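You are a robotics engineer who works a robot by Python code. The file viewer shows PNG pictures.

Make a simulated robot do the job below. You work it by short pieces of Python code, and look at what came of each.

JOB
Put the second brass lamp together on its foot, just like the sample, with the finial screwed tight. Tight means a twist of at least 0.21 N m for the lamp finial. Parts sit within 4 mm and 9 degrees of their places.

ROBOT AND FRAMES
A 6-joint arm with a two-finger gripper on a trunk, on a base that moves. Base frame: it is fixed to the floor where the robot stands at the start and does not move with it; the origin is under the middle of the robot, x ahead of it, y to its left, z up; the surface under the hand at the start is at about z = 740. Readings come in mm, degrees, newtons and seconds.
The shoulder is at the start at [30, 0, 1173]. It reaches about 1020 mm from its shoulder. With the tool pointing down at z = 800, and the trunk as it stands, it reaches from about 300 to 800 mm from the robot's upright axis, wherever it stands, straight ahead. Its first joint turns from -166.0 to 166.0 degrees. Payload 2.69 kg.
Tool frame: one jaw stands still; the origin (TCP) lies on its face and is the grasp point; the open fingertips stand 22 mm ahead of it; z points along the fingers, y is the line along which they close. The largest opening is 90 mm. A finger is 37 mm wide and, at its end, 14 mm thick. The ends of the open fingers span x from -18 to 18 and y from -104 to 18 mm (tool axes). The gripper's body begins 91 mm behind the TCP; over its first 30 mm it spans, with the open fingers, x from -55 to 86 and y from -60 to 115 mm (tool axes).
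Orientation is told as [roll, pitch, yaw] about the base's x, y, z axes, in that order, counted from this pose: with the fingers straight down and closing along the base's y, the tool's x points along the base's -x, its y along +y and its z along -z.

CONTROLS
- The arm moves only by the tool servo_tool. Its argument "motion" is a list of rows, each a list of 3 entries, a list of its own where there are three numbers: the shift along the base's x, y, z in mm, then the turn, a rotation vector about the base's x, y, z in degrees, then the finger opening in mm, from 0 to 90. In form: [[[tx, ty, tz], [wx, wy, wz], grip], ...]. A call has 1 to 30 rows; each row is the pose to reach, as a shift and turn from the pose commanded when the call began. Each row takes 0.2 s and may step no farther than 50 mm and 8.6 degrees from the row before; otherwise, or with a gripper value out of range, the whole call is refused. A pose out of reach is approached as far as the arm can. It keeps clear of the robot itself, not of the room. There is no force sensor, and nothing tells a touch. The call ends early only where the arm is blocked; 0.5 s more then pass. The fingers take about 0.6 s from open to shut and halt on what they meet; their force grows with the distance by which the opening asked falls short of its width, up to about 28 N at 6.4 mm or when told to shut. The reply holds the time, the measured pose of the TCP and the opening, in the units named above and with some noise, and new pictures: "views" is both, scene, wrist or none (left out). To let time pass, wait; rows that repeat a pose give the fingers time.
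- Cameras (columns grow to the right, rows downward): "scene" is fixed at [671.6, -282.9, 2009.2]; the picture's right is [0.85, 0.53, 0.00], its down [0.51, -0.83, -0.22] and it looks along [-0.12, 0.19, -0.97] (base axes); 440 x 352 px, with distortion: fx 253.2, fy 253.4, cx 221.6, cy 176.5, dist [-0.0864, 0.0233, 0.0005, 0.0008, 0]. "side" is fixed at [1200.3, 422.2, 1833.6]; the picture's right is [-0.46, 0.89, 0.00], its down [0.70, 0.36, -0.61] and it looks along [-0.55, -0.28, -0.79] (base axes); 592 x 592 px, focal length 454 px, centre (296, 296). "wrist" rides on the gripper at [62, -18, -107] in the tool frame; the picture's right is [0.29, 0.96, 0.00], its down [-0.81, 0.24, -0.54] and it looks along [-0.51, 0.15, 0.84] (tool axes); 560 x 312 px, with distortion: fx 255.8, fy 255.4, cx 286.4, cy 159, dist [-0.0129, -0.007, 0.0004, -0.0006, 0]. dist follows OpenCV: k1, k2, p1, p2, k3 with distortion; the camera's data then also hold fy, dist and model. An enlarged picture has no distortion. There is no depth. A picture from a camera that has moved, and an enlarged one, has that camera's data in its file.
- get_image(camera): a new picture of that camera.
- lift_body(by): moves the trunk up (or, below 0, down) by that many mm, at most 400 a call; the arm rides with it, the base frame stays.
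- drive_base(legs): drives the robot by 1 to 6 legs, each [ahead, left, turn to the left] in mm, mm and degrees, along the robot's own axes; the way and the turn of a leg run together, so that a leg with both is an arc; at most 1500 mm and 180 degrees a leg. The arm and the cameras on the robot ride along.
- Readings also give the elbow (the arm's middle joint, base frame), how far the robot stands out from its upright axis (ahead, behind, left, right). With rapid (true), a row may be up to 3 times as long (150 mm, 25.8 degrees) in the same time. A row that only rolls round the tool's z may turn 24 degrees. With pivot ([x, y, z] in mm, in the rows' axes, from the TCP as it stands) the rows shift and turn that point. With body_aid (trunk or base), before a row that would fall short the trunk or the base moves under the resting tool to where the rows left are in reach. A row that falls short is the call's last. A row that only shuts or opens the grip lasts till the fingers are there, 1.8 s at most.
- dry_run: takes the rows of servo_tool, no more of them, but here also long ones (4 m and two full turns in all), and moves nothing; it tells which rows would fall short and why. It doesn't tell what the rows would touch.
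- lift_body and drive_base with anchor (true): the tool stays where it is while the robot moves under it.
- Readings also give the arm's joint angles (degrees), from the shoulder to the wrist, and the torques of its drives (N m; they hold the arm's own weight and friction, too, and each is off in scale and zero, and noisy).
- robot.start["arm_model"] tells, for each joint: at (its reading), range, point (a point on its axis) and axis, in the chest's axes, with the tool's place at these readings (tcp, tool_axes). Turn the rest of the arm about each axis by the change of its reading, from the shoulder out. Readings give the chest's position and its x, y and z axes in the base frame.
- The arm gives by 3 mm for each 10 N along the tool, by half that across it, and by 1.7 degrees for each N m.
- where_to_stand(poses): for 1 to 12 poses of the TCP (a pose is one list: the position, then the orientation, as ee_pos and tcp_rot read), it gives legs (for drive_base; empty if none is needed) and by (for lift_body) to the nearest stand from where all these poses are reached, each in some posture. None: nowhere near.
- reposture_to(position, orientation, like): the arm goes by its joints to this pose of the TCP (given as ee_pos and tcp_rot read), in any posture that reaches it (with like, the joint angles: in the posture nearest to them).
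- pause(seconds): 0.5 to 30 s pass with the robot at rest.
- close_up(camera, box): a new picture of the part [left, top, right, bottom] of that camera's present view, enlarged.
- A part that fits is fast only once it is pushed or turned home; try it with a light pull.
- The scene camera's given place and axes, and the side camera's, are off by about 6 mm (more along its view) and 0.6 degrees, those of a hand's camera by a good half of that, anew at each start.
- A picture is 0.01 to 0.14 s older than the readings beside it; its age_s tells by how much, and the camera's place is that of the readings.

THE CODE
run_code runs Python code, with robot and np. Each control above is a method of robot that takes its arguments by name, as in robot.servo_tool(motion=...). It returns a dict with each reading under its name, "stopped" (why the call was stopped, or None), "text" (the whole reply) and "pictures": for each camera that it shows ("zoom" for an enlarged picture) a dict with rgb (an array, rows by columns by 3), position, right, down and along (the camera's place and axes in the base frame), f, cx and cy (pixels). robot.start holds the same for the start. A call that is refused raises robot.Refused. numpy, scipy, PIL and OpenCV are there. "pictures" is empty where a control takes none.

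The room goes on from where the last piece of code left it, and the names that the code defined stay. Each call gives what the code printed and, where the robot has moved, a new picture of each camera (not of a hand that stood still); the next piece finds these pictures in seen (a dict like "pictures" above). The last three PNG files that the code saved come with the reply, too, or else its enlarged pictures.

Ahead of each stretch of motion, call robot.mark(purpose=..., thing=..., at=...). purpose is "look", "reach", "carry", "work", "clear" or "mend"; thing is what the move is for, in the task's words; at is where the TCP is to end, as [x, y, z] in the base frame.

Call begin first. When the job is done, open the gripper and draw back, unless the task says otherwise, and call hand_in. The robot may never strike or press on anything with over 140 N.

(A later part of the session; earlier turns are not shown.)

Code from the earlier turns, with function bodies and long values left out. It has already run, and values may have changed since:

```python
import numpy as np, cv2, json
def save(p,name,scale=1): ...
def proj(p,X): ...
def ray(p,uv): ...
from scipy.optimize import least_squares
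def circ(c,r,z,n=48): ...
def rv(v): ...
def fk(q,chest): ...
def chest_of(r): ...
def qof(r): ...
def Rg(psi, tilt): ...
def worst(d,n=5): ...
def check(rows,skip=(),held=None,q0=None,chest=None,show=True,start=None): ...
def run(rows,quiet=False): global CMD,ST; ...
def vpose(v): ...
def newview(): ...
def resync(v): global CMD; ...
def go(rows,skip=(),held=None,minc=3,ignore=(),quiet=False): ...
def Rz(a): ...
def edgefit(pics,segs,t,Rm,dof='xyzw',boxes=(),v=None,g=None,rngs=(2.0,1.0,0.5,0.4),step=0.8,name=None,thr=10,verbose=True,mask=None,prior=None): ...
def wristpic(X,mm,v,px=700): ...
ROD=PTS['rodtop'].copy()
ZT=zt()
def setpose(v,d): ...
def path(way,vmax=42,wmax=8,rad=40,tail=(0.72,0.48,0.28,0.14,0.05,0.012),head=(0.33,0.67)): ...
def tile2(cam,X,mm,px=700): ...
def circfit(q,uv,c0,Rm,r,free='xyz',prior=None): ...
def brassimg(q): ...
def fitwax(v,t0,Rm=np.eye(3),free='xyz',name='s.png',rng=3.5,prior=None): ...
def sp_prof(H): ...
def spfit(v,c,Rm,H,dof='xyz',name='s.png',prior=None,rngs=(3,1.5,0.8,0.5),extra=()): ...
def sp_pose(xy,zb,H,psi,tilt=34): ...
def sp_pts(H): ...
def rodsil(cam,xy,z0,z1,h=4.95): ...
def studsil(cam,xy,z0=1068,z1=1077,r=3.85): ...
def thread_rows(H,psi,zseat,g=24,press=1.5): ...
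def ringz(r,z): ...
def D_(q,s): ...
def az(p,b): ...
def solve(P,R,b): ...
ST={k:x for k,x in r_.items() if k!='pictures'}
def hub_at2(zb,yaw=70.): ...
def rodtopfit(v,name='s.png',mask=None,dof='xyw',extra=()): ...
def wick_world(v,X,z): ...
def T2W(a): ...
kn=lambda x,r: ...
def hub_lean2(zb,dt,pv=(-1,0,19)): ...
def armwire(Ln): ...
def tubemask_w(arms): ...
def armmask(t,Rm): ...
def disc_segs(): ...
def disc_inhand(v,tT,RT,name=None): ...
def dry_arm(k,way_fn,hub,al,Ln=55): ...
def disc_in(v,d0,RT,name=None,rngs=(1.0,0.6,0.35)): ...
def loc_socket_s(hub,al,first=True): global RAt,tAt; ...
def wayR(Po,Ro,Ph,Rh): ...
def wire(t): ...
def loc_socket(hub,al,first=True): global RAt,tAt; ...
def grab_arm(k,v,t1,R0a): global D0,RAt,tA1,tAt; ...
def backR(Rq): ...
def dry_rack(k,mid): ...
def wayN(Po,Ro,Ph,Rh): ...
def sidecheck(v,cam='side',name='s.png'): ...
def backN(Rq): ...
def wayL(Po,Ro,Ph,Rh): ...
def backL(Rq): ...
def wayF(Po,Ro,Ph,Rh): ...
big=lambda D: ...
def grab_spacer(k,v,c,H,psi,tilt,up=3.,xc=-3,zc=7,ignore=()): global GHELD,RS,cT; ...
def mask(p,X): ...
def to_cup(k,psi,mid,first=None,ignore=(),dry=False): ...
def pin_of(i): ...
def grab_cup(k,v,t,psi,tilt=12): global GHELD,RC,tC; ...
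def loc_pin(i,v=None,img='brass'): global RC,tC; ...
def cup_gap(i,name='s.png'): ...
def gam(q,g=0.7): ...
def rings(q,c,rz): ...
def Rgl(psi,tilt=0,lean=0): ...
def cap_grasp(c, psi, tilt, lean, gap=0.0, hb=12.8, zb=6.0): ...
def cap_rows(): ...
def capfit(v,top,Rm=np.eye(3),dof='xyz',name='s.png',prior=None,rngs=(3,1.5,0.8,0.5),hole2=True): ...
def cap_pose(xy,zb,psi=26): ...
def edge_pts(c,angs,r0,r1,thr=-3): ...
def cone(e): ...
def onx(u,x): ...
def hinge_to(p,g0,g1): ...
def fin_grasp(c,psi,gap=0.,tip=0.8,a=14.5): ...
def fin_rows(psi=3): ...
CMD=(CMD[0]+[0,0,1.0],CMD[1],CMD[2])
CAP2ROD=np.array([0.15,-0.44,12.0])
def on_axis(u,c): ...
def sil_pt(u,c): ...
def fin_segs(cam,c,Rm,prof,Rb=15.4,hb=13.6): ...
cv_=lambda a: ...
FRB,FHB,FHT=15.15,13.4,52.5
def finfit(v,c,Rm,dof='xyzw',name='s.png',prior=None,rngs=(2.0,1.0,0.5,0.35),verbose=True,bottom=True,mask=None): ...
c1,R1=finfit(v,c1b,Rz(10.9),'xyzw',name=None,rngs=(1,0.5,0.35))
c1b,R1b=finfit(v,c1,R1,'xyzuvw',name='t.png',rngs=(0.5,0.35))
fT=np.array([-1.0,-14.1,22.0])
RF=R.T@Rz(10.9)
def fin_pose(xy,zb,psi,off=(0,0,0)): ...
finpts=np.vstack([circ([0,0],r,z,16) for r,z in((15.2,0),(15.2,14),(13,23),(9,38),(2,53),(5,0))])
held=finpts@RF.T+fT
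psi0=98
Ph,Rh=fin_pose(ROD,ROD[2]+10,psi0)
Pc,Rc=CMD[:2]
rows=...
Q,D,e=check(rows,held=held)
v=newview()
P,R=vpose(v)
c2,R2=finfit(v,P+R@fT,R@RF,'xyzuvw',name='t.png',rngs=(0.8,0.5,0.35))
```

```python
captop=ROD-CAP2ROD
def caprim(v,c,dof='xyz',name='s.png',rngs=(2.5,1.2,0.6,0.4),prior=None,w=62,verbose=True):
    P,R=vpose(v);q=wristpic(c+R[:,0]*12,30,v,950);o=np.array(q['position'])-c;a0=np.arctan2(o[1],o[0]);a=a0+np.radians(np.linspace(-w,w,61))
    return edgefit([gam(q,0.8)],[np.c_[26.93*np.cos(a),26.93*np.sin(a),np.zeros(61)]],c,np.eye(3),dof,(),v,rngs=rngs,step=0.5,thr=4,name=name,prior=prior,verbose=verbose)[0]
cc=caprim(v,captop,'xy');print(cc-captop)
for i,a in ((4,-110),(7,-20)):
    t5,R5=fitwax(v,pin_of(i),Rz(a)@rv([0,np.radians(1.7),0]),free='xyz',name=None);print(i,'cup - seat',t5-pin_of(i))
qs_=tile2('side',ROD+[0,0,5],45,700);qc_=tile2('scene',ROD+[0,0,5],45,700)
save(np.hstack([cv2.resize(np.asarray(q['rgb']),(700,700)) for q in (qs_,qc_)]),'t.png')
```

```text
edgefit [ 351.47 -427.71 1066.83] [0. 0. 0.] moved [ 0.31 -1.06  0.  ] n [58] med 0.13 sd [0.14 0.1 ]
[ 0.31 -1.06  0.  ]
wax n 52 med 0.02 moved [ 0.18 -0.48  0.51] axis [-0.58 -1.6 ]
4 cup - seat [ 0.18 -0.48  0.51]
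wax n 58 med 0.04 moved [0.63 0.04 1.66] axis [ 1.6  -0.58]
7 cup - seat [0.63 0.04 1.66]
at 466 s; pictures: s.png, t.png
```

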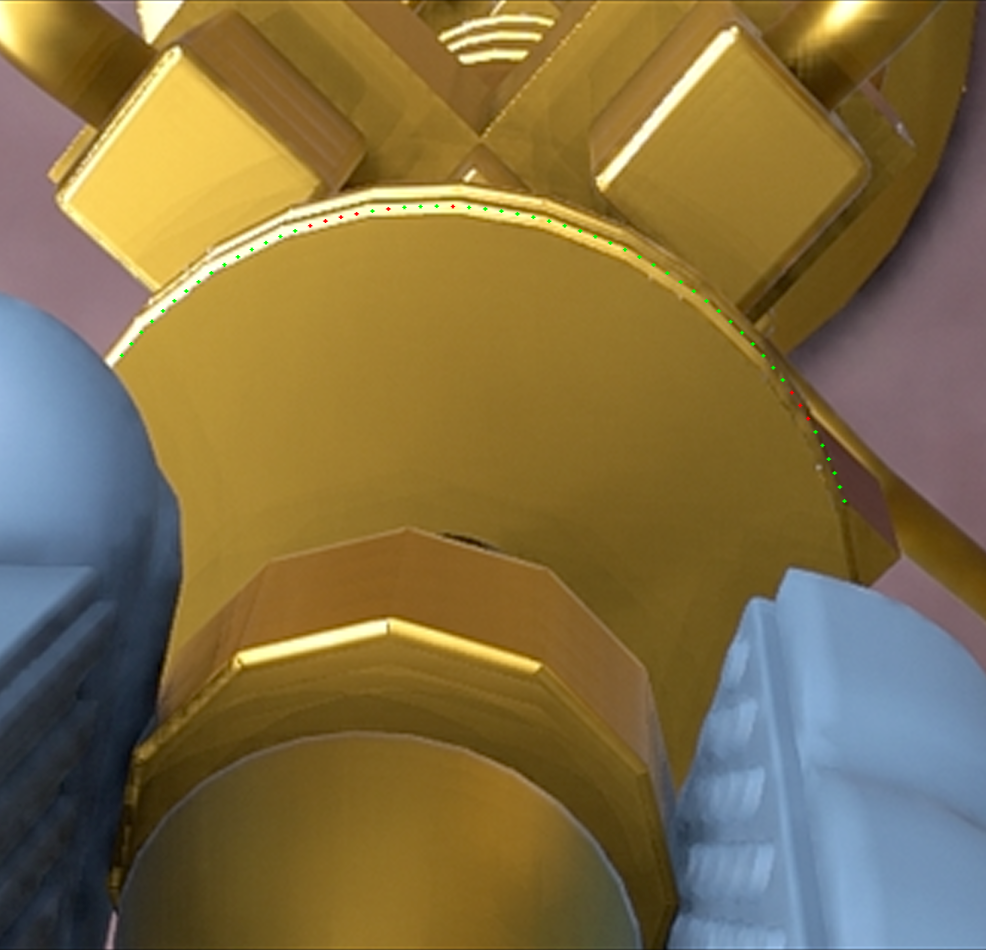

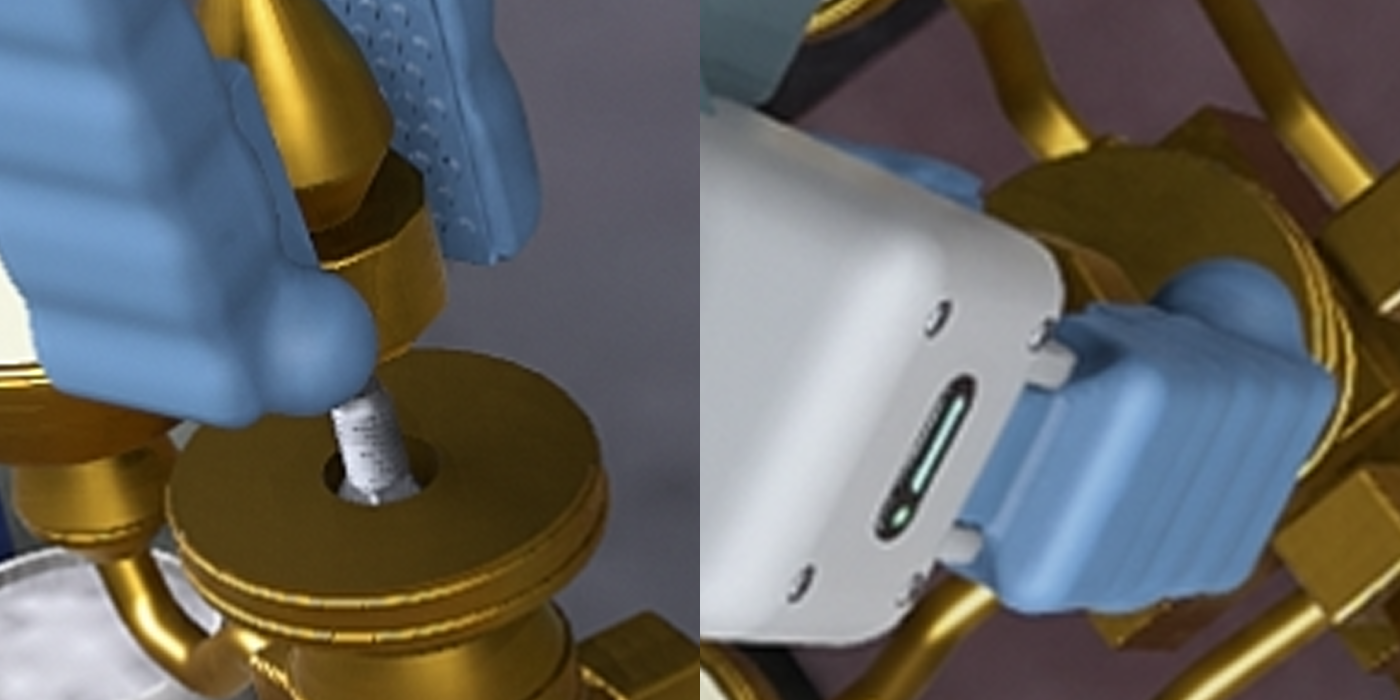

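```python
P,R=vpose(v);q=wristpic(captop+R[:,0]*12,30,v,950)
uv=np.array([(130,351),(190,292),(250,256),(330,226),(440,213),(540,226),(620,257),(700,311),(770,379),(820,466)],float)
for dz in (0,1,2):
    c,rr,_,e=circfit(q,uv,captop+[0,0,dz],np.eye(3),26.93,free='xy');print(dz,c-captop,e)
c,rr,_,e=circfit(q,uv,captop+[0,0,1],np.eye(3),26.93,free='xy')
cc=caprim(v,c,'xy',rngs=(0.3,0.25),name=None);print(cc-captop)
save(D_(q,[circ(cc[:2],26.93,cc[2],96),circ(cc[:2],7.5,cc[2],48)]),'s.png')
fb=P+R@fT;print('finial bottom - stud',fb-(cc+CAP2ROD))
# side camera cross-check
cs,_=edgefit([gam(qs_)],[circ([0,0],26.93,0,96),circ([0,0],7.5,0,32)],captop,np.eye(3),'xy',(),None,rngs=(2,1,0.5),step=0.6,thr=4);sh=cs-cc
segs=[s@(R@RF).T+fb+sh for s in fin_segs(np.array(qs_['position']),fb+sh,R@RF,[(13,22.8),(9.6,38),(2.15,52.5)],FRB,FHB)]
save(D_(gam(qs_),segs+[circ(cs[:2],26.93,cs[2],96)]),'t.png',1.3)
```

```text
0 [ 0.43 -0.47  0.  ] 0.061580097351120244
1 [ 0.46 -0.64  1.  ] 0.0848522043746911
2 [ 0.5  -0.81  2.  ] 0.10049840074238148
edgefit [ 351.8  -427.29 1067.83] [0. 0. 0.] moved [ 0.17 -0.    0.  ] n [59] med 0.04 sd [0.1  0.06]
[ 0.63 -0.64  1.  ]
finial bottom - stud [ 0.23  0.59 10.36]
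edgefit [ 351.24 -427.05 1066.83] [0. 0. 0.] moved [ 0.08 -0.4   0.  ] n [243] med 0.15 sd [0.07 0.08]
at 466 s; pictures: s.png, t.png
```

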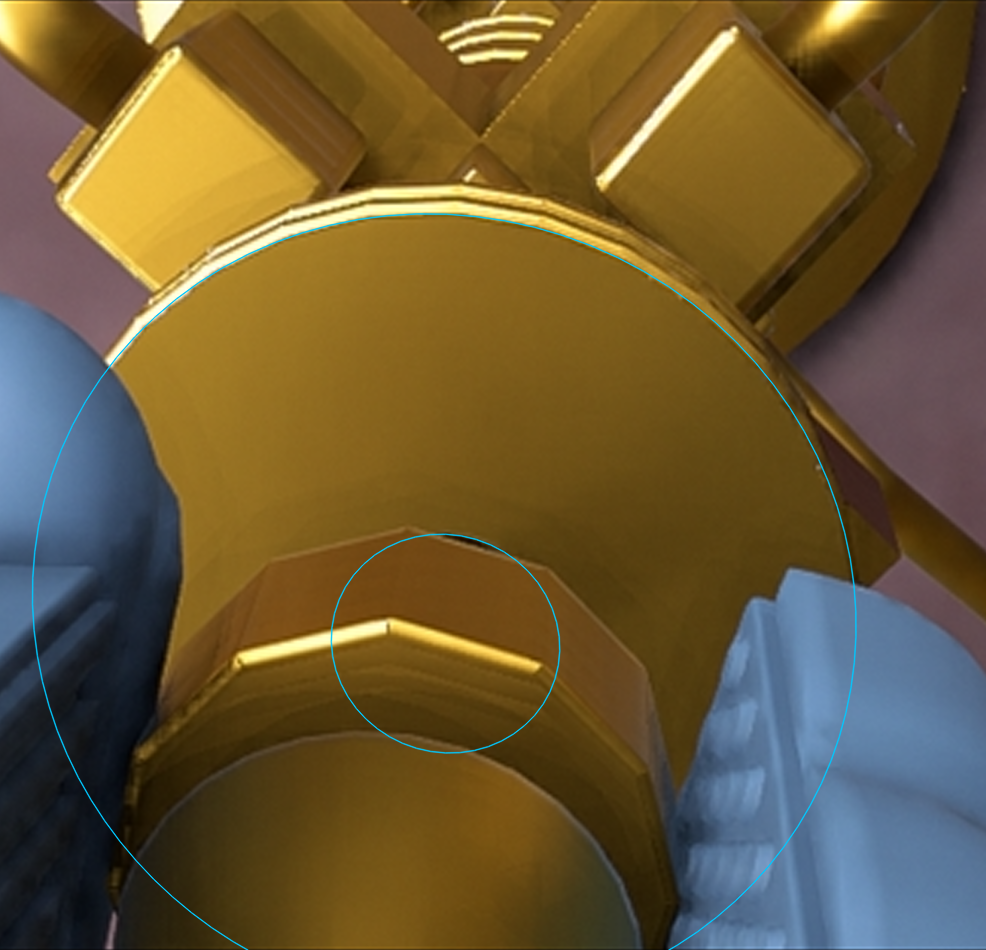

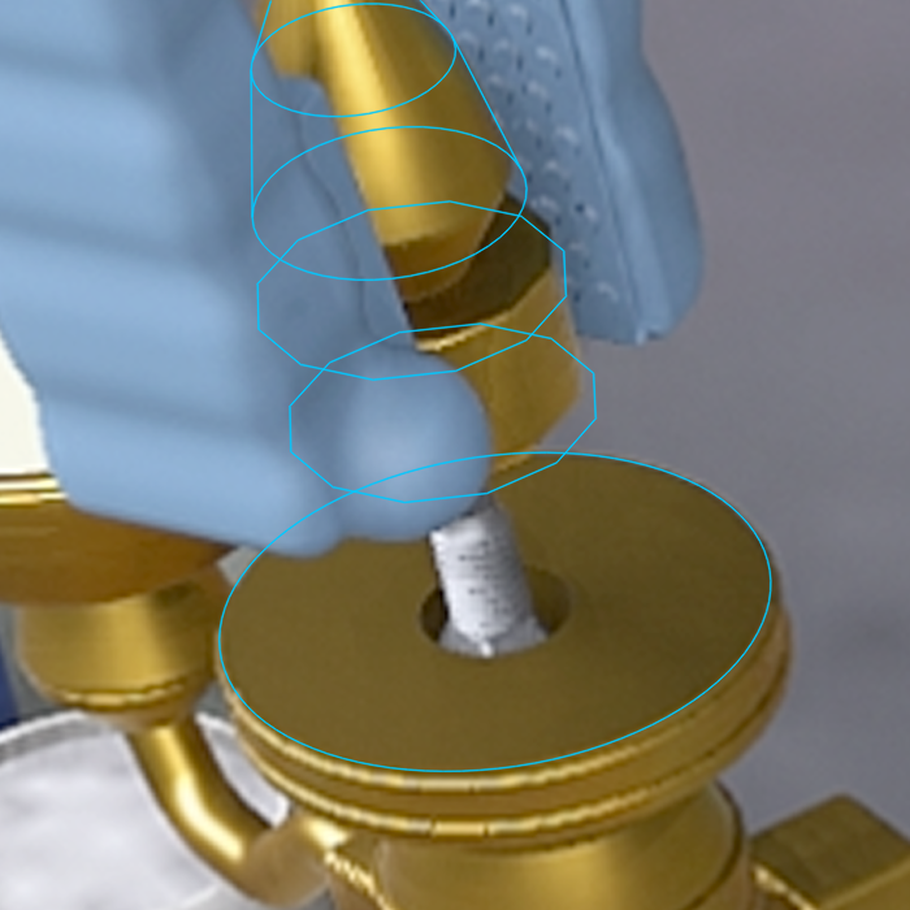

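```python
def fin_side(qs,c,Rm,name=None,rngs=(1.2,0.7,0.5),sides=(1,),mask=None):
    cam=np.array(qs['position']);o=(cam-c)@Rm;a0=np.degrees(np.arctan2(o[1],o[0]));segs=[]
    for k in range(12):
        da=(30*k+15-a0+180)%360-180
        for z,lo,hi in ((FHB,5,100),(0.1,25,85)):
            if any(lo<s*da<hi for s in sides):
                a=np.radians([30*k,30*k+30]);segs.append(np.c_[FRB*np.cos(a),FRB*np.sin(a),[z,z]])
    for s in sides:
        ks=[k for k in range(12) if abs(s*((30*k-a0+180)%360-180)-90)<=15];a=np.radians(30*ks[0]);segs.append(np.array([[FRB*np.cos(a),FRB*np.sin(a),z] for z in (1,FHB-1)]))
        a=np.radians(a0+s*np.linspace(10,85,16));segs.append(np.c_[13*np.cos(a),13*np.sin(a),np.full(16,22.8)])
    return edgefit([gam(qs)],segs,c,Rm,'xyz',(),None,rngs=rngs,step=0.5,thr=3,name=name,prior=[3,3,3,0,0,0],mask=mask)[0]
fs=fin_side(qs_,c2+sh+[0,0,1],R2,name='t.png')
cam=np.array(q['position']);l1=(cc-cam)/np.linalg.norm(cc-cam);l2=(c2-cam)/np.linalg.norm(c2-cam)
def f(x):
    a=cc+x[0]*l1;b=c2+x[1]*l2
    return np.r_[((proj(qs_,cs+b-a)-proj(qs_,fs)).ravel()/7.8)/0.2,(a[2]-captop[2]-0.5)/0.8,x[1]/0.8]
s=least_squares(f,[0,0]);a=cc+s.x[0]*l1;b_=c2+s.x[1]*l2
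print(s.x,s.fun.round(2),'cap',a-captop,'fT',(b_-P)@R,'finial bottom - stud',b_-a-CAP2ROD)
```

```text
edgefit [ 351.66 -427.82 1092.14] [112.2    0.27  -0.04] moved [-0.   -0.37  0.22] n [106] med 0.12 sd [0.1  0.16 0.16]
[ 0.96 -0.28] [-0.54  0.47 -0.5  -0.35] cap [ 0.56 -0.31  0.1 ] fT [ -0.33 -14.07  20.02] finial bottom - stud [ 0.37 -0.4  13.24]
at 466 s; pictures: t.png
```

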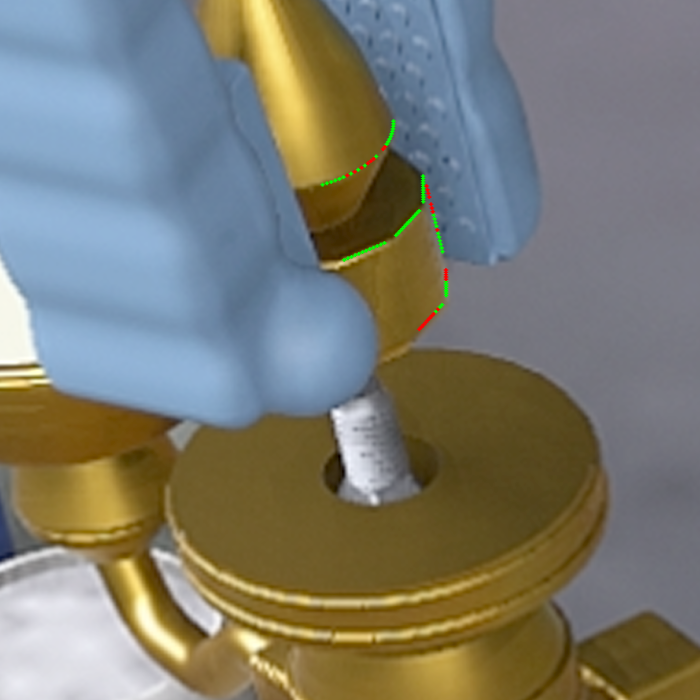

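```python
fT=(b_-P)@R;RF=R.T@R2;setpose(v,a-captop);resync(v);P,R=vpose(v);o=P+R@fT-ROD;h0=o[2];o[2]=0;print(o,h0)
psi_now=np.degrees(np.arctan2(-R[0,1],R[1,1]));print(psi_now)
seq=[(h0-1.8,0.5),(h0-5.3,0),(4.3,-0.3),(1.6,-0.3),(-0.3,-0.2),(-1.9,0),(-3.0,0),(-3.5,0)]
rows=[(*fin_pose(ROD+f*o,ROD[2]+h,98),18) for h,f in seq]
robot.mark(purpose='work',thing='finial',at=[float(x) for x in rows[-1][0]])
run(rows)
def finstate(name='s.png',sides=(1,),show=True):
    v=newview();P,R=vpose(v);c,Rm=finfit(v,P+R@fT,R@RF,'xyzuvw',name='t.png' if show else None,rngs=(0.8,0.5,0.35),prior=[2,2,0.4,2,2,10])
    print('in tool',(c-P)@R,'axis',np.degrees(Rm[:2,2]),'by readings',c-ROD)
    qs=tile2('side',ROD+[0,0,5],45,700);qc=tile2('scene',ROD+[0,0,5],45,700)
    save(np.hstack([cv2.resize(np.asarray(gam(q)['rgb']),(700,700)) for q in (qs,qc)]),name);return v,c,Rm,qs
v,c,Rm,qs_=finstate()
```

```text
[ 0.37 -0.4   0.  ] 13.243286087435536
98.08426751047367
t 468.3 pos [ 338.49 -430.1  1097.14] err [ 1.1 -0.7  1.8] [-0.01  0.11  0.08] ee-cam [-0.7 -0.3 -1.7] grip 28.4 q [  70.2   12.5   93.6   -0.1   73.8 -168.5] tau [1.54, -16.96, 0.68, -10.98, -0.4, -0.44, 0.11] stopped None
edgefit [ 352.1  -427.94 1075.74] [112.16   0.07   0.07] moved [ 0.1   0.02 -0.49] n [230] med 0.06 sd [0.07 0.11 0.35 0.13 0.13 0.03]
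in tool [ -0.34 -14.18  20.51] axis [0.04 0.09] by readings [ 0.79 -0.85 -3.09]
at 468 s; pictures: scene, wrist, side, t.png, s.png
```

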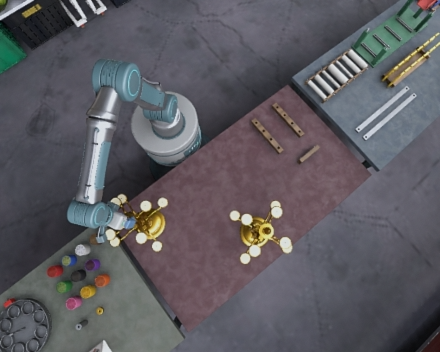

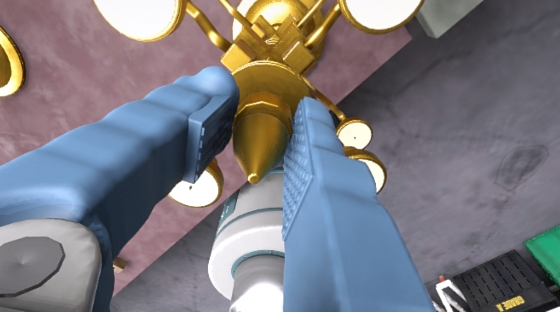

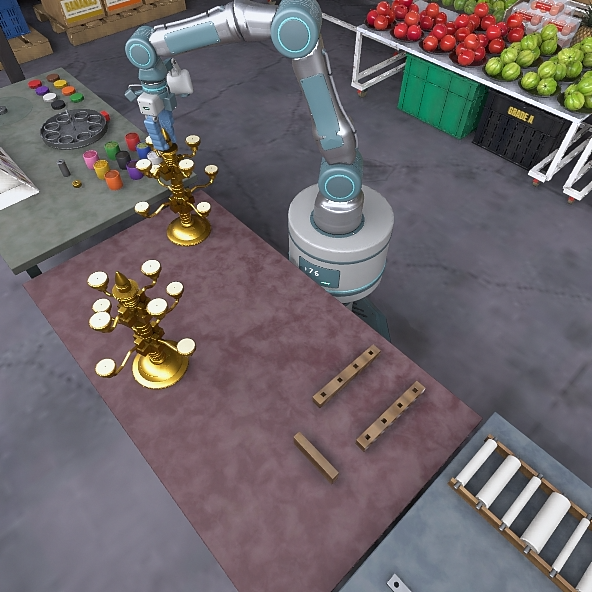

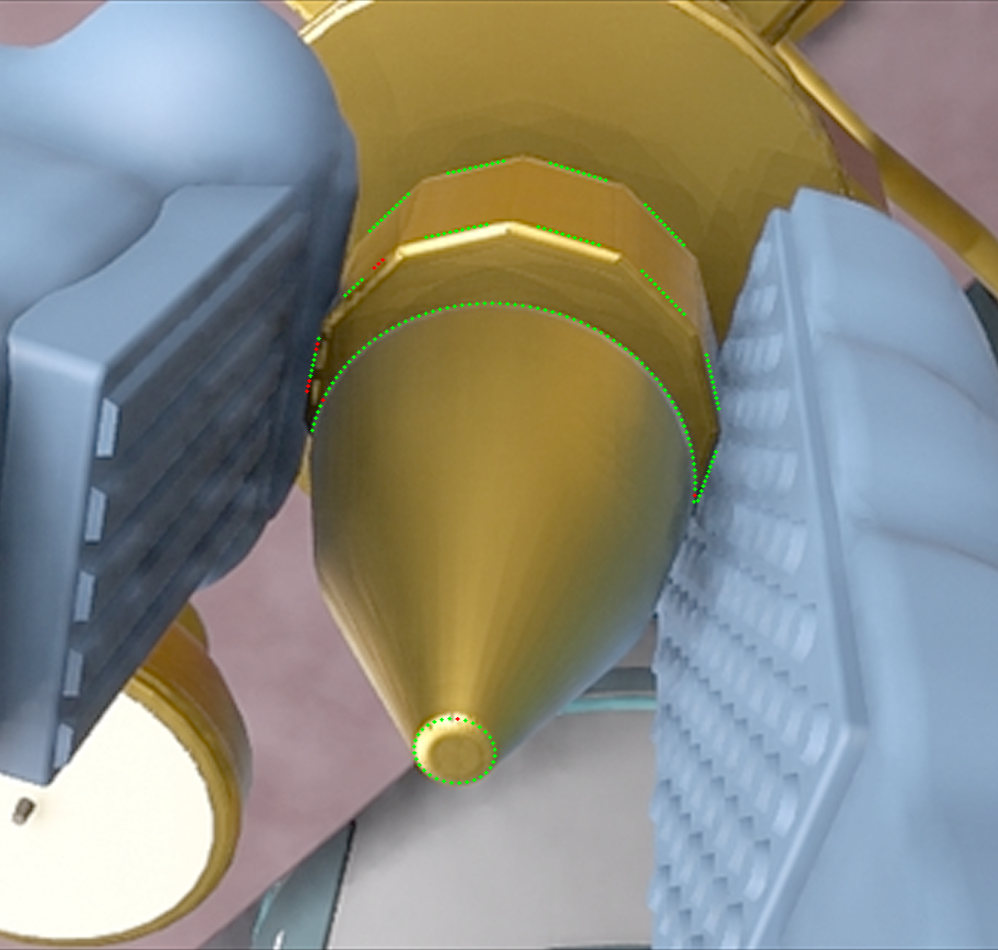

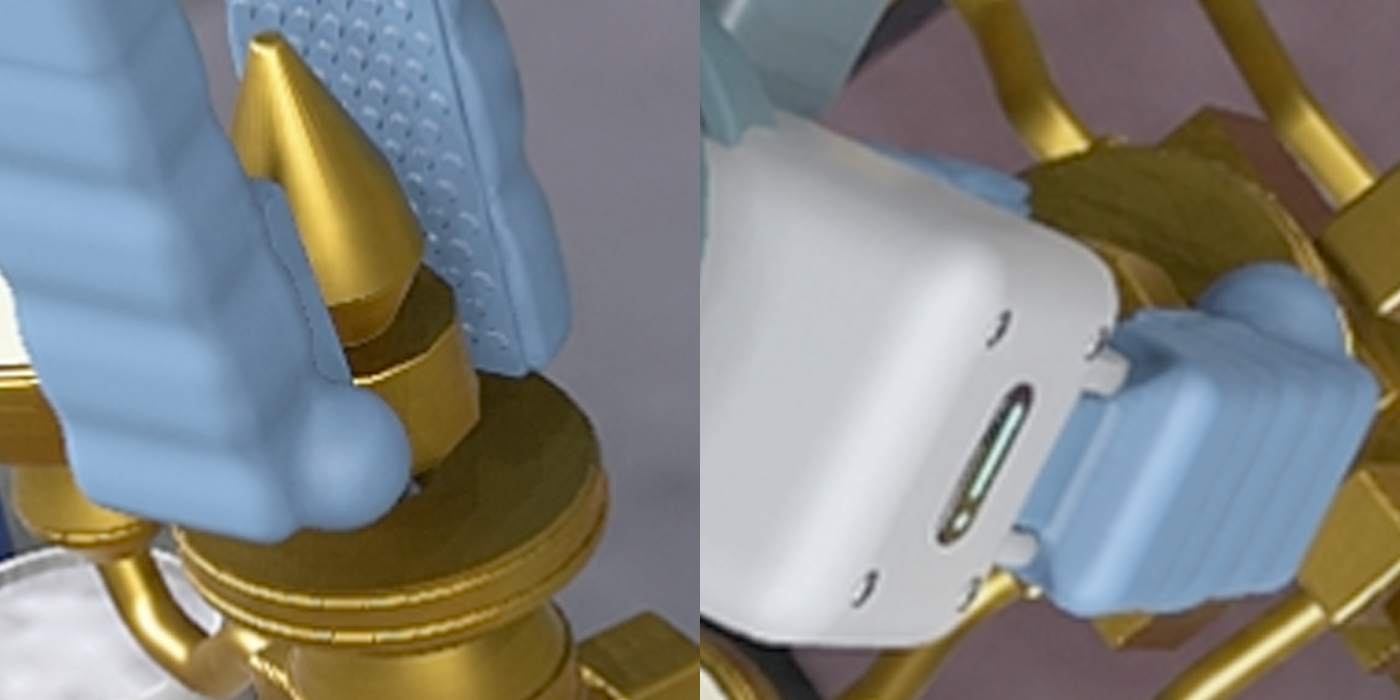

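```python
fs2=fin_side(qs_,cs+CAP2ROD*[1,1,0]+[0,0,9],Rm,name='t.png',rngs=(2,1,0.5))
def onrod(X,q):
    cam=np.array(q['position']);d_=X-cam;ax=cs+CAP2ROD;t_=((ax-cam)[:2]@d_[:2])/(d_[:2]@d_[:2]);Y=cam+t_*d_;return Y[2]-cs[2],(Y-ax)[:2]
print(fs2-cs,onrod(fs2,qs_), 'before',onrod(fs,qs_))
tipX=np.array(qs_['position'])+np.array(ray(qs_,np.array([264.5,39.5])))*1300
print('tip',onrod(tipX,qs_))
```

```text
edgefit [ 351.37 -427.45 1075.83] [112.16   0.07   0.07] moved [-0.02  0.04 -0.  ] n [103] med 0.13 sd [0.12 0.12 0.09]
[ 0.13 -0.4   9.  ] (np.float64(8.989522475021431), array([-0.03,  0.03])) before (np.float64(25.335844093399146), array([ 0.3, -0.3]))
tip (np.float64(60.91146266479177), array([ 0.14, -0.14]))
at 468 s; pictures: t.png
```

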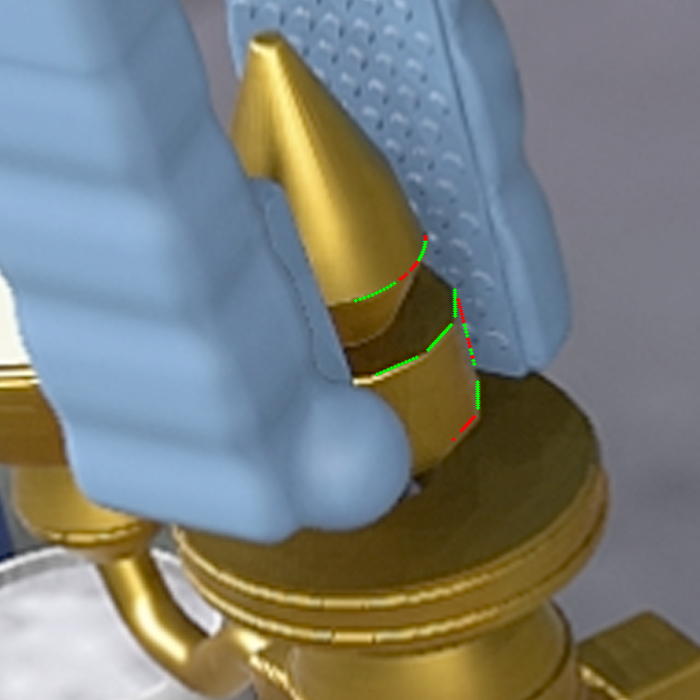

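```python
rows=[(*fin_pose(ROD-0.2*o+[-0.3,0.2,0],ROD[2]+h,98),18) for h in (-4.5,-5.7,-6.5)]
robot.mark(purpose='work',thing='finial',at=[float(x) for x in rows[-1][0]])
run(rows)
def gap_side(Rm,guess,name='t.png',sides=(1,)):
    qs=tile2('side',ROD+[0,0,5],45,700);f_=fin_side(qs,cs+CAP2ROD*[1,1,0]+[0,0,guess],Rm,name=name,rngs=(2,1,0.5),sides=sides);print('gap',onrod(f_,qs));return qs
v,c,Rm,qs_=finstate(show=False);gap_side(Rm,7);None
```

```text
t 469.0 pos [ 338.4  -430.13 1097.13] err [ 1.3 -1.   4.8] [-0.01  0.08  0.13] ee-cam [-0.7 -0.3 -1.7] grip 28.4 q [  70.4   12.7   93.4    0.    73.8 -168.6] tau [3.31, -14.61, 0.75, -9.87, -1.06, -0.74, 0.1] stopped None
edgefit [ 352.   -427.93 1075.75] [112.29   0.05   0.11] moved [ 0.12  0.02 -0.47] n [227] med 0.05 sd [0.07 0.11 0.34 0.13 0.11 0.03]
in tool [ -0.33 -14.19  20.48] axis [0.08 0.09] by readings [ 0.69 -0.84 -3.08]
edgefit [ 351.39 -427.48 1075.82] [112.29   0.05   0.11] moved [-0.01  0.01  1.99] n [101] med 0.15 sd [0.09 0.09 0.11]
gap (np.float64(8.98719529951427), array([-0.01,  0.01]))
at 469 s; pictures: scene, wrist, side, s.png, t.png
```

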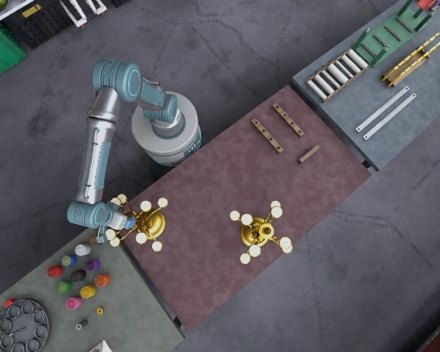

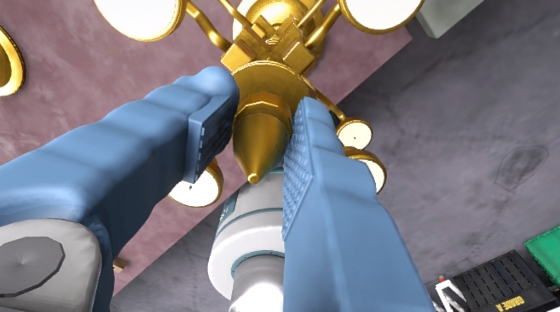

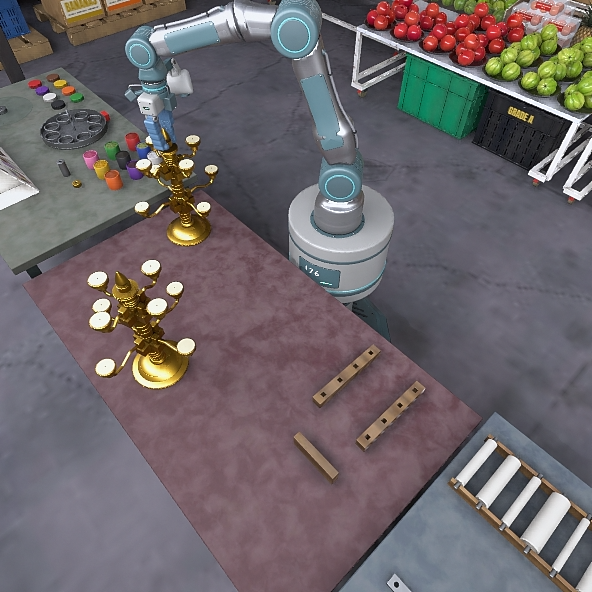

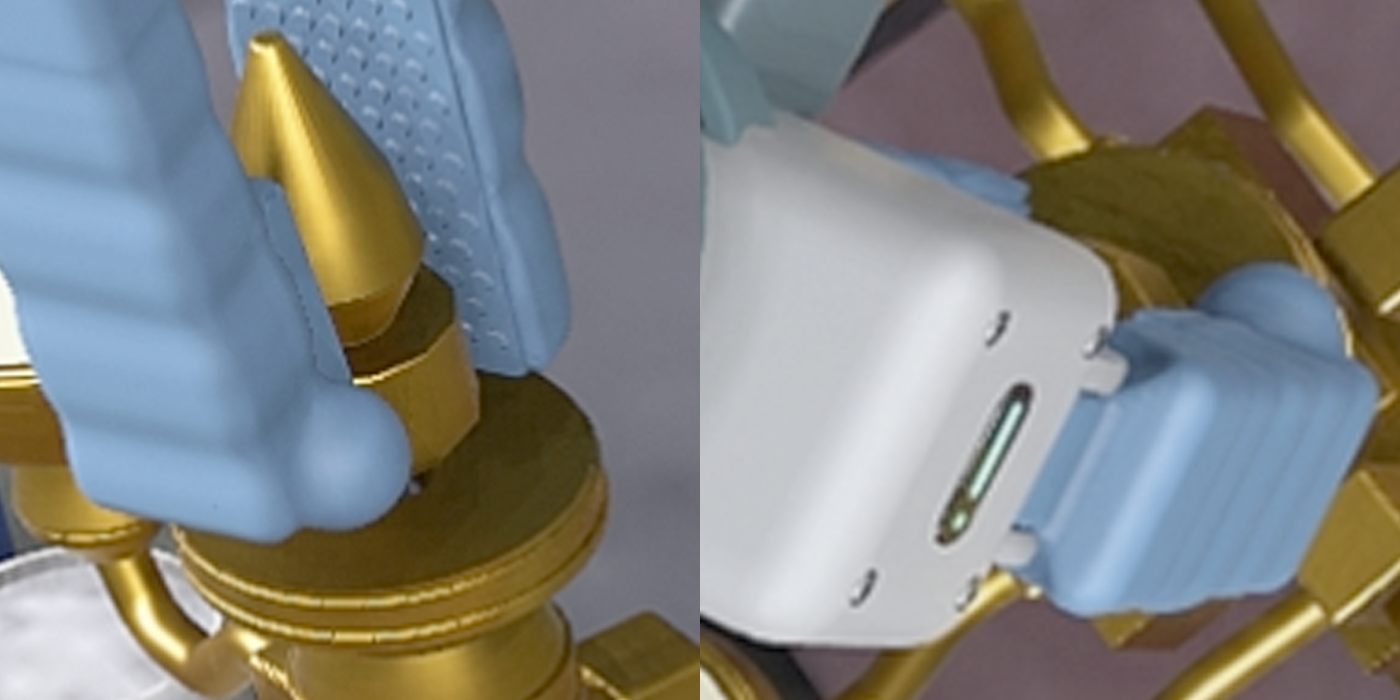

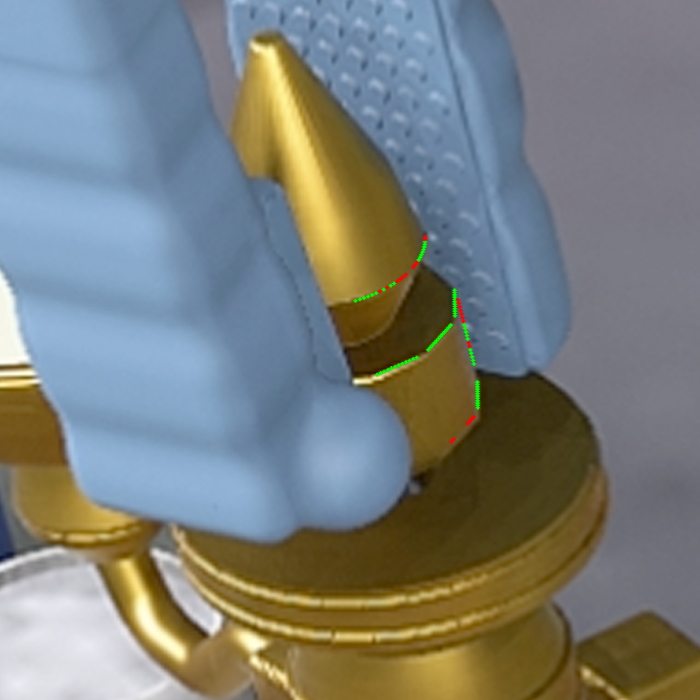

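```python
def force(tau,tau0):
    q_=np.array(qof(ST),float);ch=chest_of(ST);J=[]
    out=fk(q_,ch);P0_=np.array(out[0])
    for k in range(6):
        dq=q_.copy();dq[k]+=0.01;J.append((np.array(fk(dq,ch)[0])-P0_)/np.radians(0.01)/1000)
    J=np.array(J);d_=(np.array(tau)-np.array(tau0))[[0,1,3,4,5,6]];w=np.array([1,.7,1,3,3,0.])
    return np.linalg.lstsq(J*w[:,None],d_*w,rcond=None)[0]
TAU0=[0.49,-17.6,0.96,-11.3,-0.2,0.0,0.15]
print('force by hand on lamp',force(ST['joint torques'],TAU0))
def ramp(total,vmax,head=(0.2,0.5,0.8),tail=(0.75,0.42,0.15)):
    n=max(0,int(np.ceil(abs(total)/vmax-sum(head)-sum(tail))));w=np.r_[head,np.ones(n),tail];return np.cumsum(w)/w.sum()
def twist_rows(total,dz,lat=(0,0),vmax=20,g=18,dz0=0.):
    u=ramp(total,vmax);k=np.clip(np.arange(1,len(u)+1)/2.,0,1)
    return [[[float(lat[0]*b),float(lat[1]*b),float(dz*a+dz0*b)],[0.,0.,float(total*a)],g] for a,b in zip(u,k)]
m=twist_rows(-330,-1.2,(0.6,0.1),dz0=1.0);print(len(m))
print(robot.dry_run(motion=m,pivot=[float(x) for x in CMD[1]@fT])['text'])
```

```text
force by hand on lamp [-3.16 -4.32 -5.93]
20
every row is in reach
at 469 s; pictures: scene, wrist, side
```

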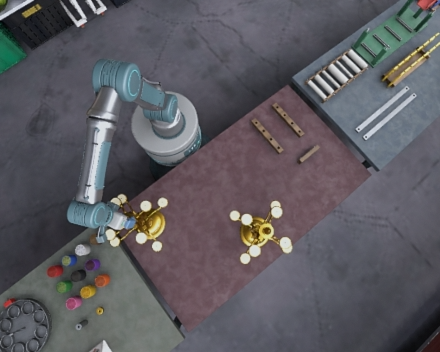

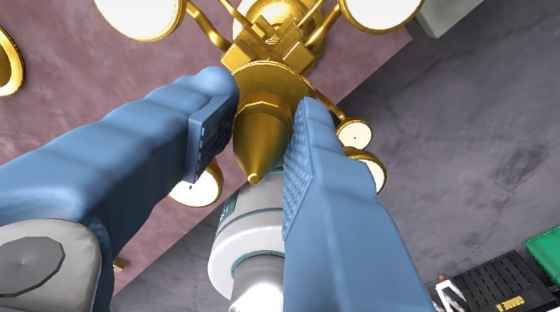

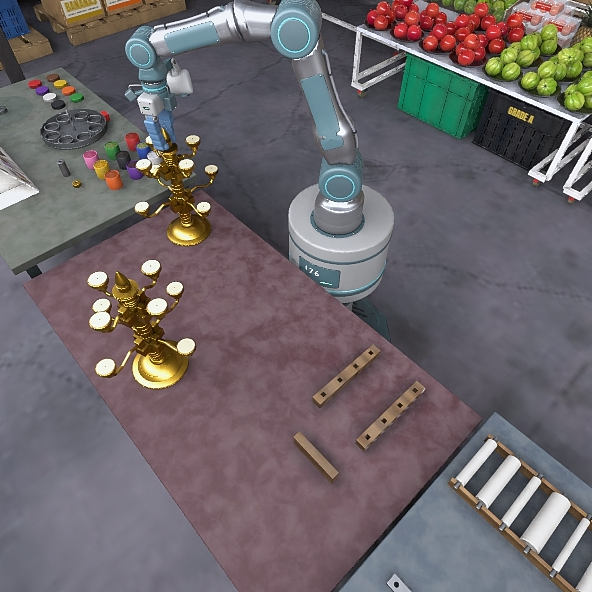

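```python
def do_roll(m,piv=None):
    global ST,CMD
    piv=fT if piv is None else piv;Pc,Rc=CMD[:2];pw=Rc@piv
    ST=robot.servo_tool(motion=m,pivot=[float(x) for x in pw])
    Rn=rv(np.radians(m[-1][1]))@Rc;CMD=(Pc+pw+np.array(m[-1][0])-Rn@piv,Rn,m[-1][2])
    print('t',ST['time_s'],'pos',ST['ee_pos'],'cmd',CMD[0].round(1),'grip',ST['gripper_width'],'q',ST['joint angles'],'tau',ST['joint torques'],'stopped',ST['stopped'])
    if ST['stopped']: print(ST['text'])
    return not ST['stopped']
m=twist_rows(-330,-1.2,(0.5,0.45),dz0=0.7)
robot.mark(purpose='work',thing='finial',at=[float(x) for x in fin_pose(ROD,ROD[2]-4.2,98-330)[0]])
ok=do_roll(m)
print('force',force(ST['joint torques'],TAU0))
v,c,Rm,qs_=finstate(show=True)
```

```text
Traceback (most recent call last):
  File "code247", line 11, in <module>
    ok=do_roll(m)
  File "code247", line 4, in do_roll
    ST=robot.servo_tool(motion=m,pivot=[float(x) for x in pw])
Refused: row 2 steps farther than a row can; nothing moved
at 469 s; pictures: scene, wrist, side
```

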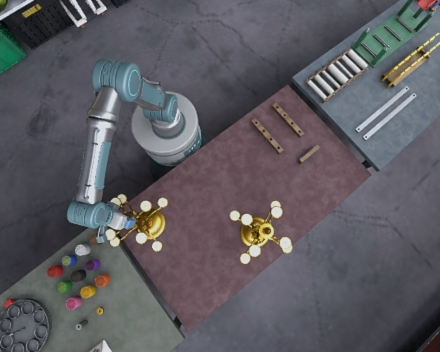

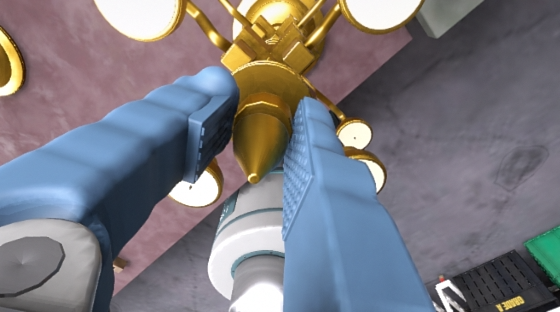

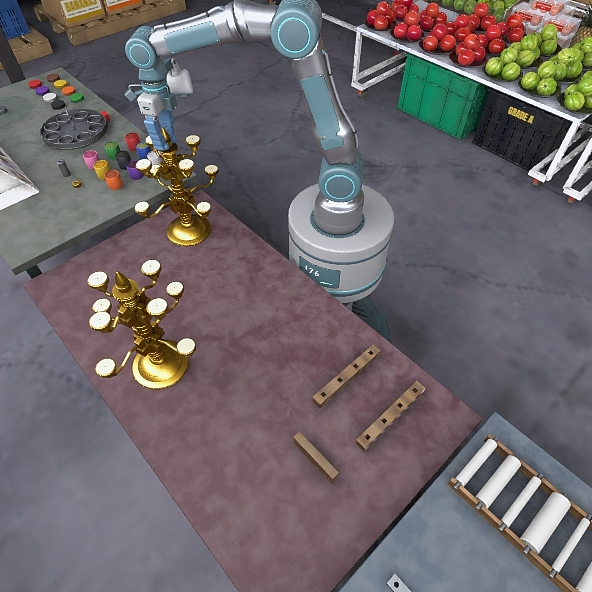

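```python
ang=np.r_[3.5,11.5,11.5+np.cumsum([13,17]+[18.5]*14+[15,9.5])];ang=np.r_[ang,330];print(ang,np.diff(ang))
sh=np.array([0.5,0.45,0.3])
m=[[[float(x) for x in sh*(0.5 if i==0 else 1)],[0.,0.,-float(a)],18] for i,a in enumerate(ang)]
try:
    ok=do_roll(m)
    print('force',force(ST['joint torques'],TAU0))
    v,c,Rm,qs_=finstate(show=True)
except robot.Refused as e: print('refused',e)
```

```text
[  3.5  11.5  24.5  41.5  60.   78.5  97.  115.5 134.  152.5 171.  189.5 208.  226.5 245.  263.5 282.  300.5 315.5 325.  330. ] [ 8.  13.  17.  18.5 18.5 18.5 18.5 18.5 18.5 18.5 18.5 18.5 18.5 18.5 18.5 18.5 18.5 15.   9.5  5. ]
refused row 3 steps farther than a row can; nothing moved
at 469 s; pictures: scene, wrist, side
```

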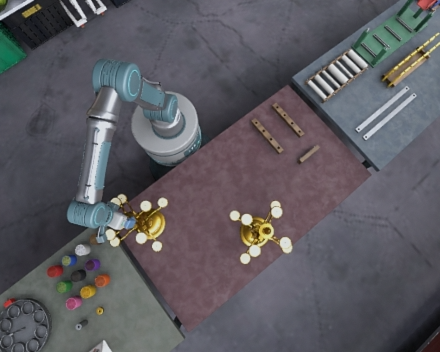

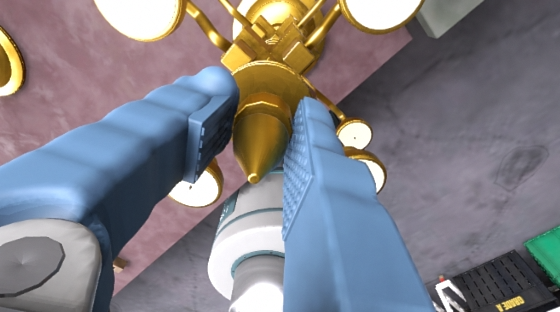

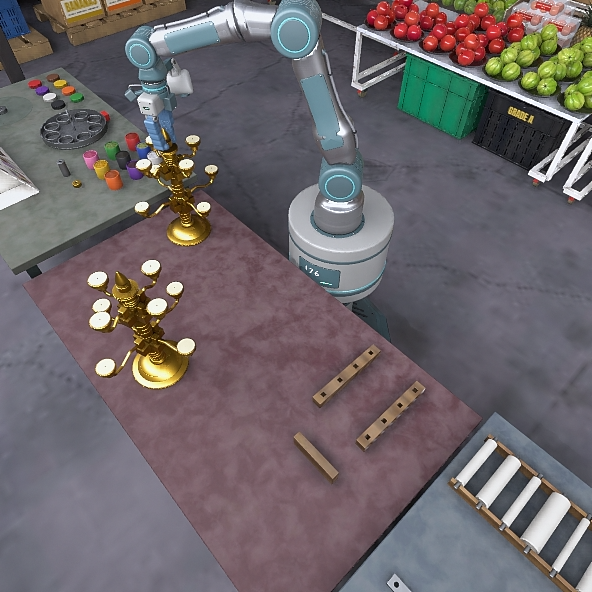

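```python
def twist_rows(total,dz,lat=(0,0),g=18,dz0=0.,head=(0.35,0.75),tail=(0.75,0.35)):
    u=ramp(total,8.5,head,tail);k=np.clip(np.arange(1,len(u)+1)/2.,0,1)
    return [[[float(lat[0]*b),float(lat[1]*b),float(dz*a+dz0*b)],[0.,0.,float(total*a)],g] for a,b in zip(u,k)]
m=twist_rows(-165,-0.6,(0.5,0.45),dz0=0.7);print(len(m))
ok=do_roll(m)
print('force',force(ST['joint torques'],TAU0))
v,c,Rm,qs_=finstate(show=True)
```

```text
22
t 473.7 pos [364.1, -421.3, 1094.1] cmd [ 364.3 -420.6 1092.4] grip 28.4 q [67.2, 12.9, 0.0, 93.2, 0.2, 73.9, -0.6] tau [1.36, -15.99, 0.7, -10.67, -0.64, -1.02, 0.12] stopped None
force [-0.17 -4.39 -3.83]
edgefit [ 351.48 -427.99 1074.  ] [-52.67   0.44   0.12] moved [-0.02 -0.16 -0.97] n [233] med 0.08 sd [0.08 0.13 0.44 0.23 0.18 0.03]
in tool [ -0.47 -14.16  20.98] axis [ 0.17 -0.42] by readings [ 0.17 -0.91 -4.83]
at 474 s; pictures: scene, wrist, side, t.png, s.png
```

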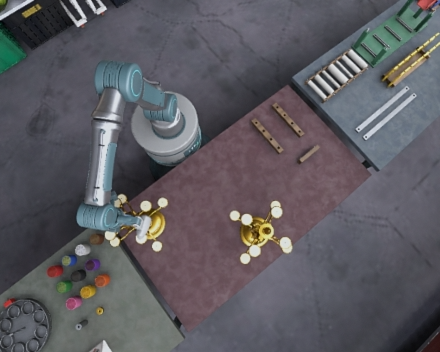

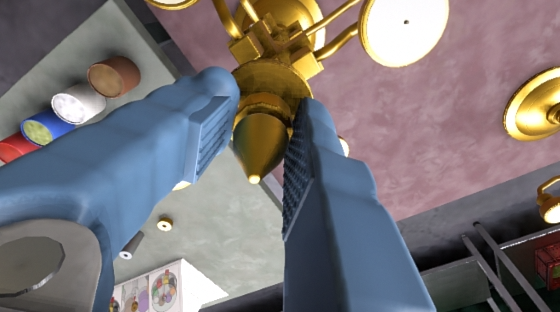

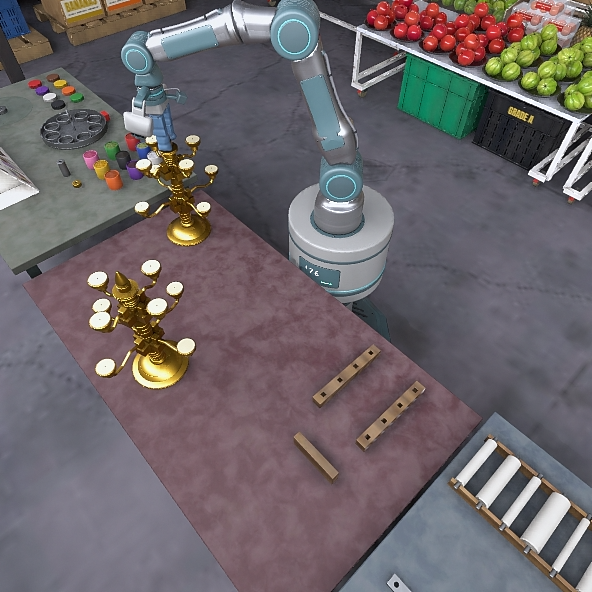

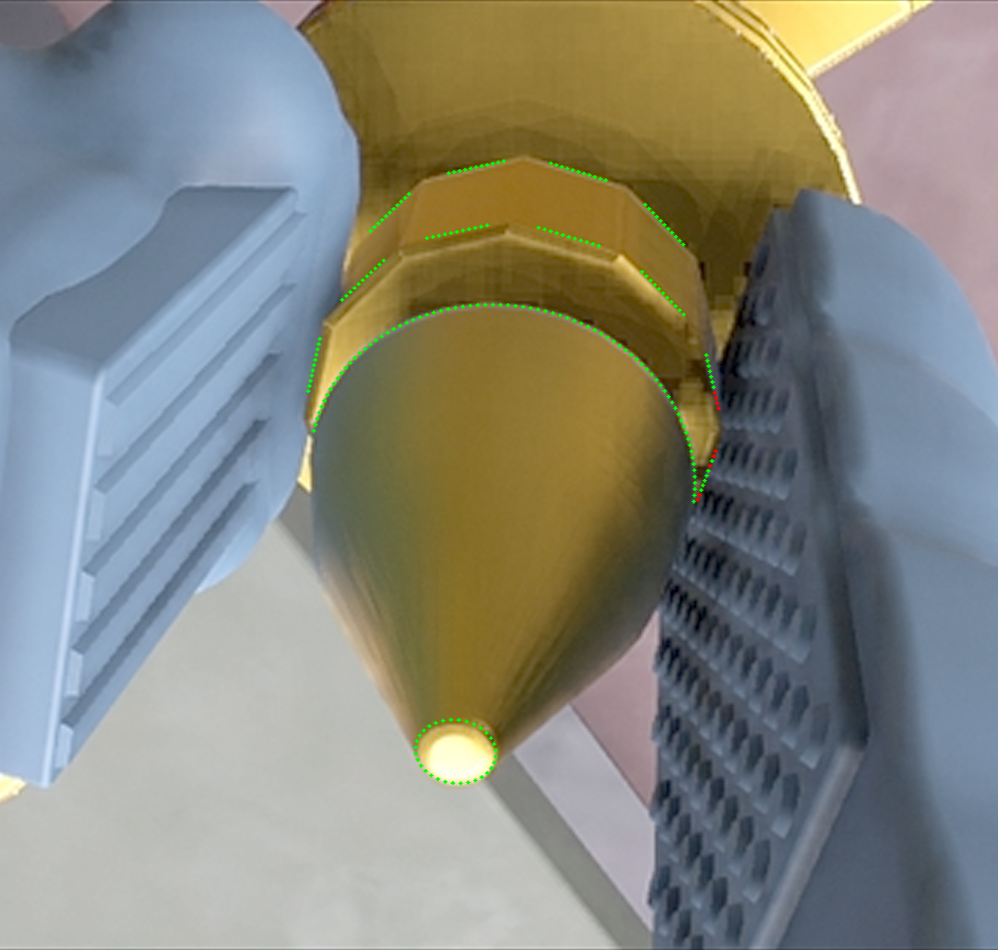

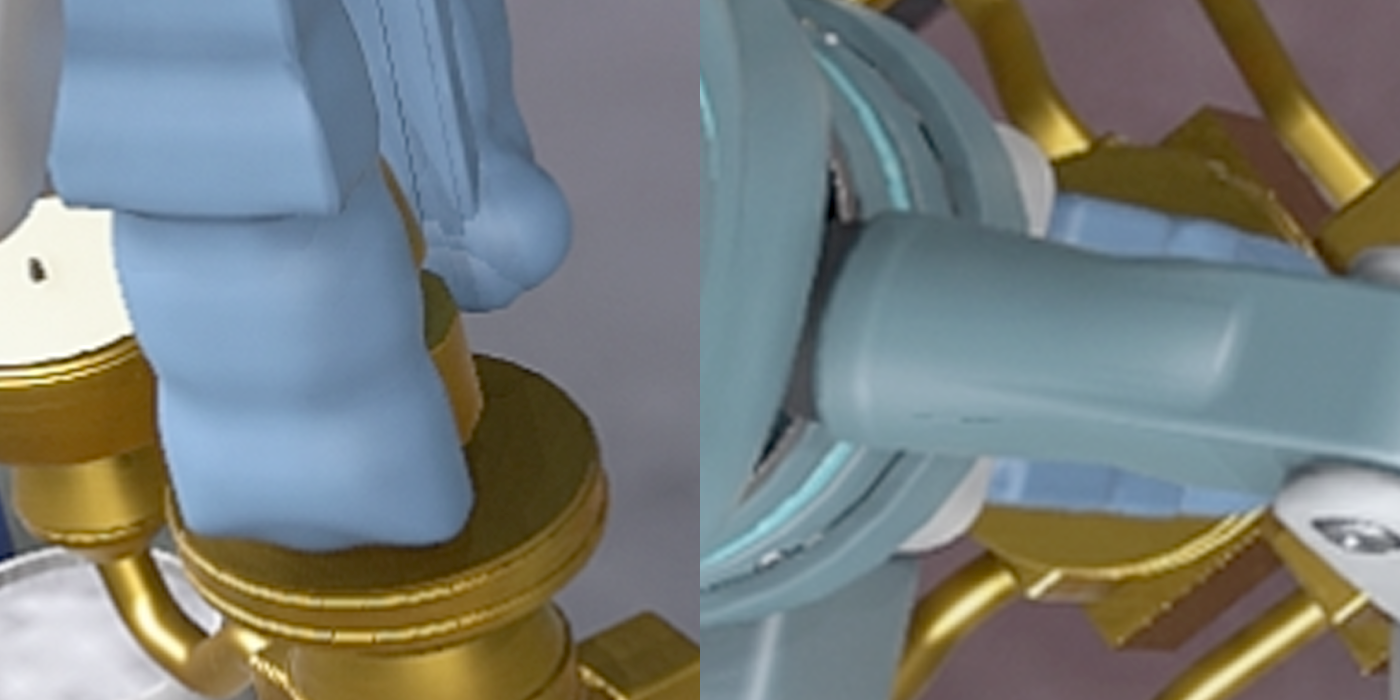

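```python
def side_over(qs,gap,Rm,name='t.png'):
    c=cs+CAP2ROD*[1,1,0]+[0,0,gap]
    segs=[s@Rm.T+c for s in fin_segs(np.array(qs['position']),c,Rm,[(13,22.8),(9.6,38),(2.15,52.5)],FRB,FHB)]
    return D_(gam(qs),segs+[circ(cs[:2],26.93,cs[2],96)])
qs=tile2('side',ROD+[0,0,5],32,900)
save(np.hstack([side_over(qs,g_,Rm)[200:750,450:800] for g_ in (9,8.4,7.8,7.0)]),'t.png',1.3)
print(ST['ee_pos'],[robot.get_image(camera='wrist')['ee_pos'] for _ in range(4)])
```

```text
Traceback (most recent call last):
  File "code250", line 7, in <module>
    print(ST['ee_pos'],[robot.get_image(camera='wrist')['ee_pos'] for _ in range(4)])
                        ~~~~~~~~~~~~~~~~~~~~~~~~~~~~~~~^^^^^^^^^^
KeyError: 'ee_pos'
at 474 s; pictures: t.png
```

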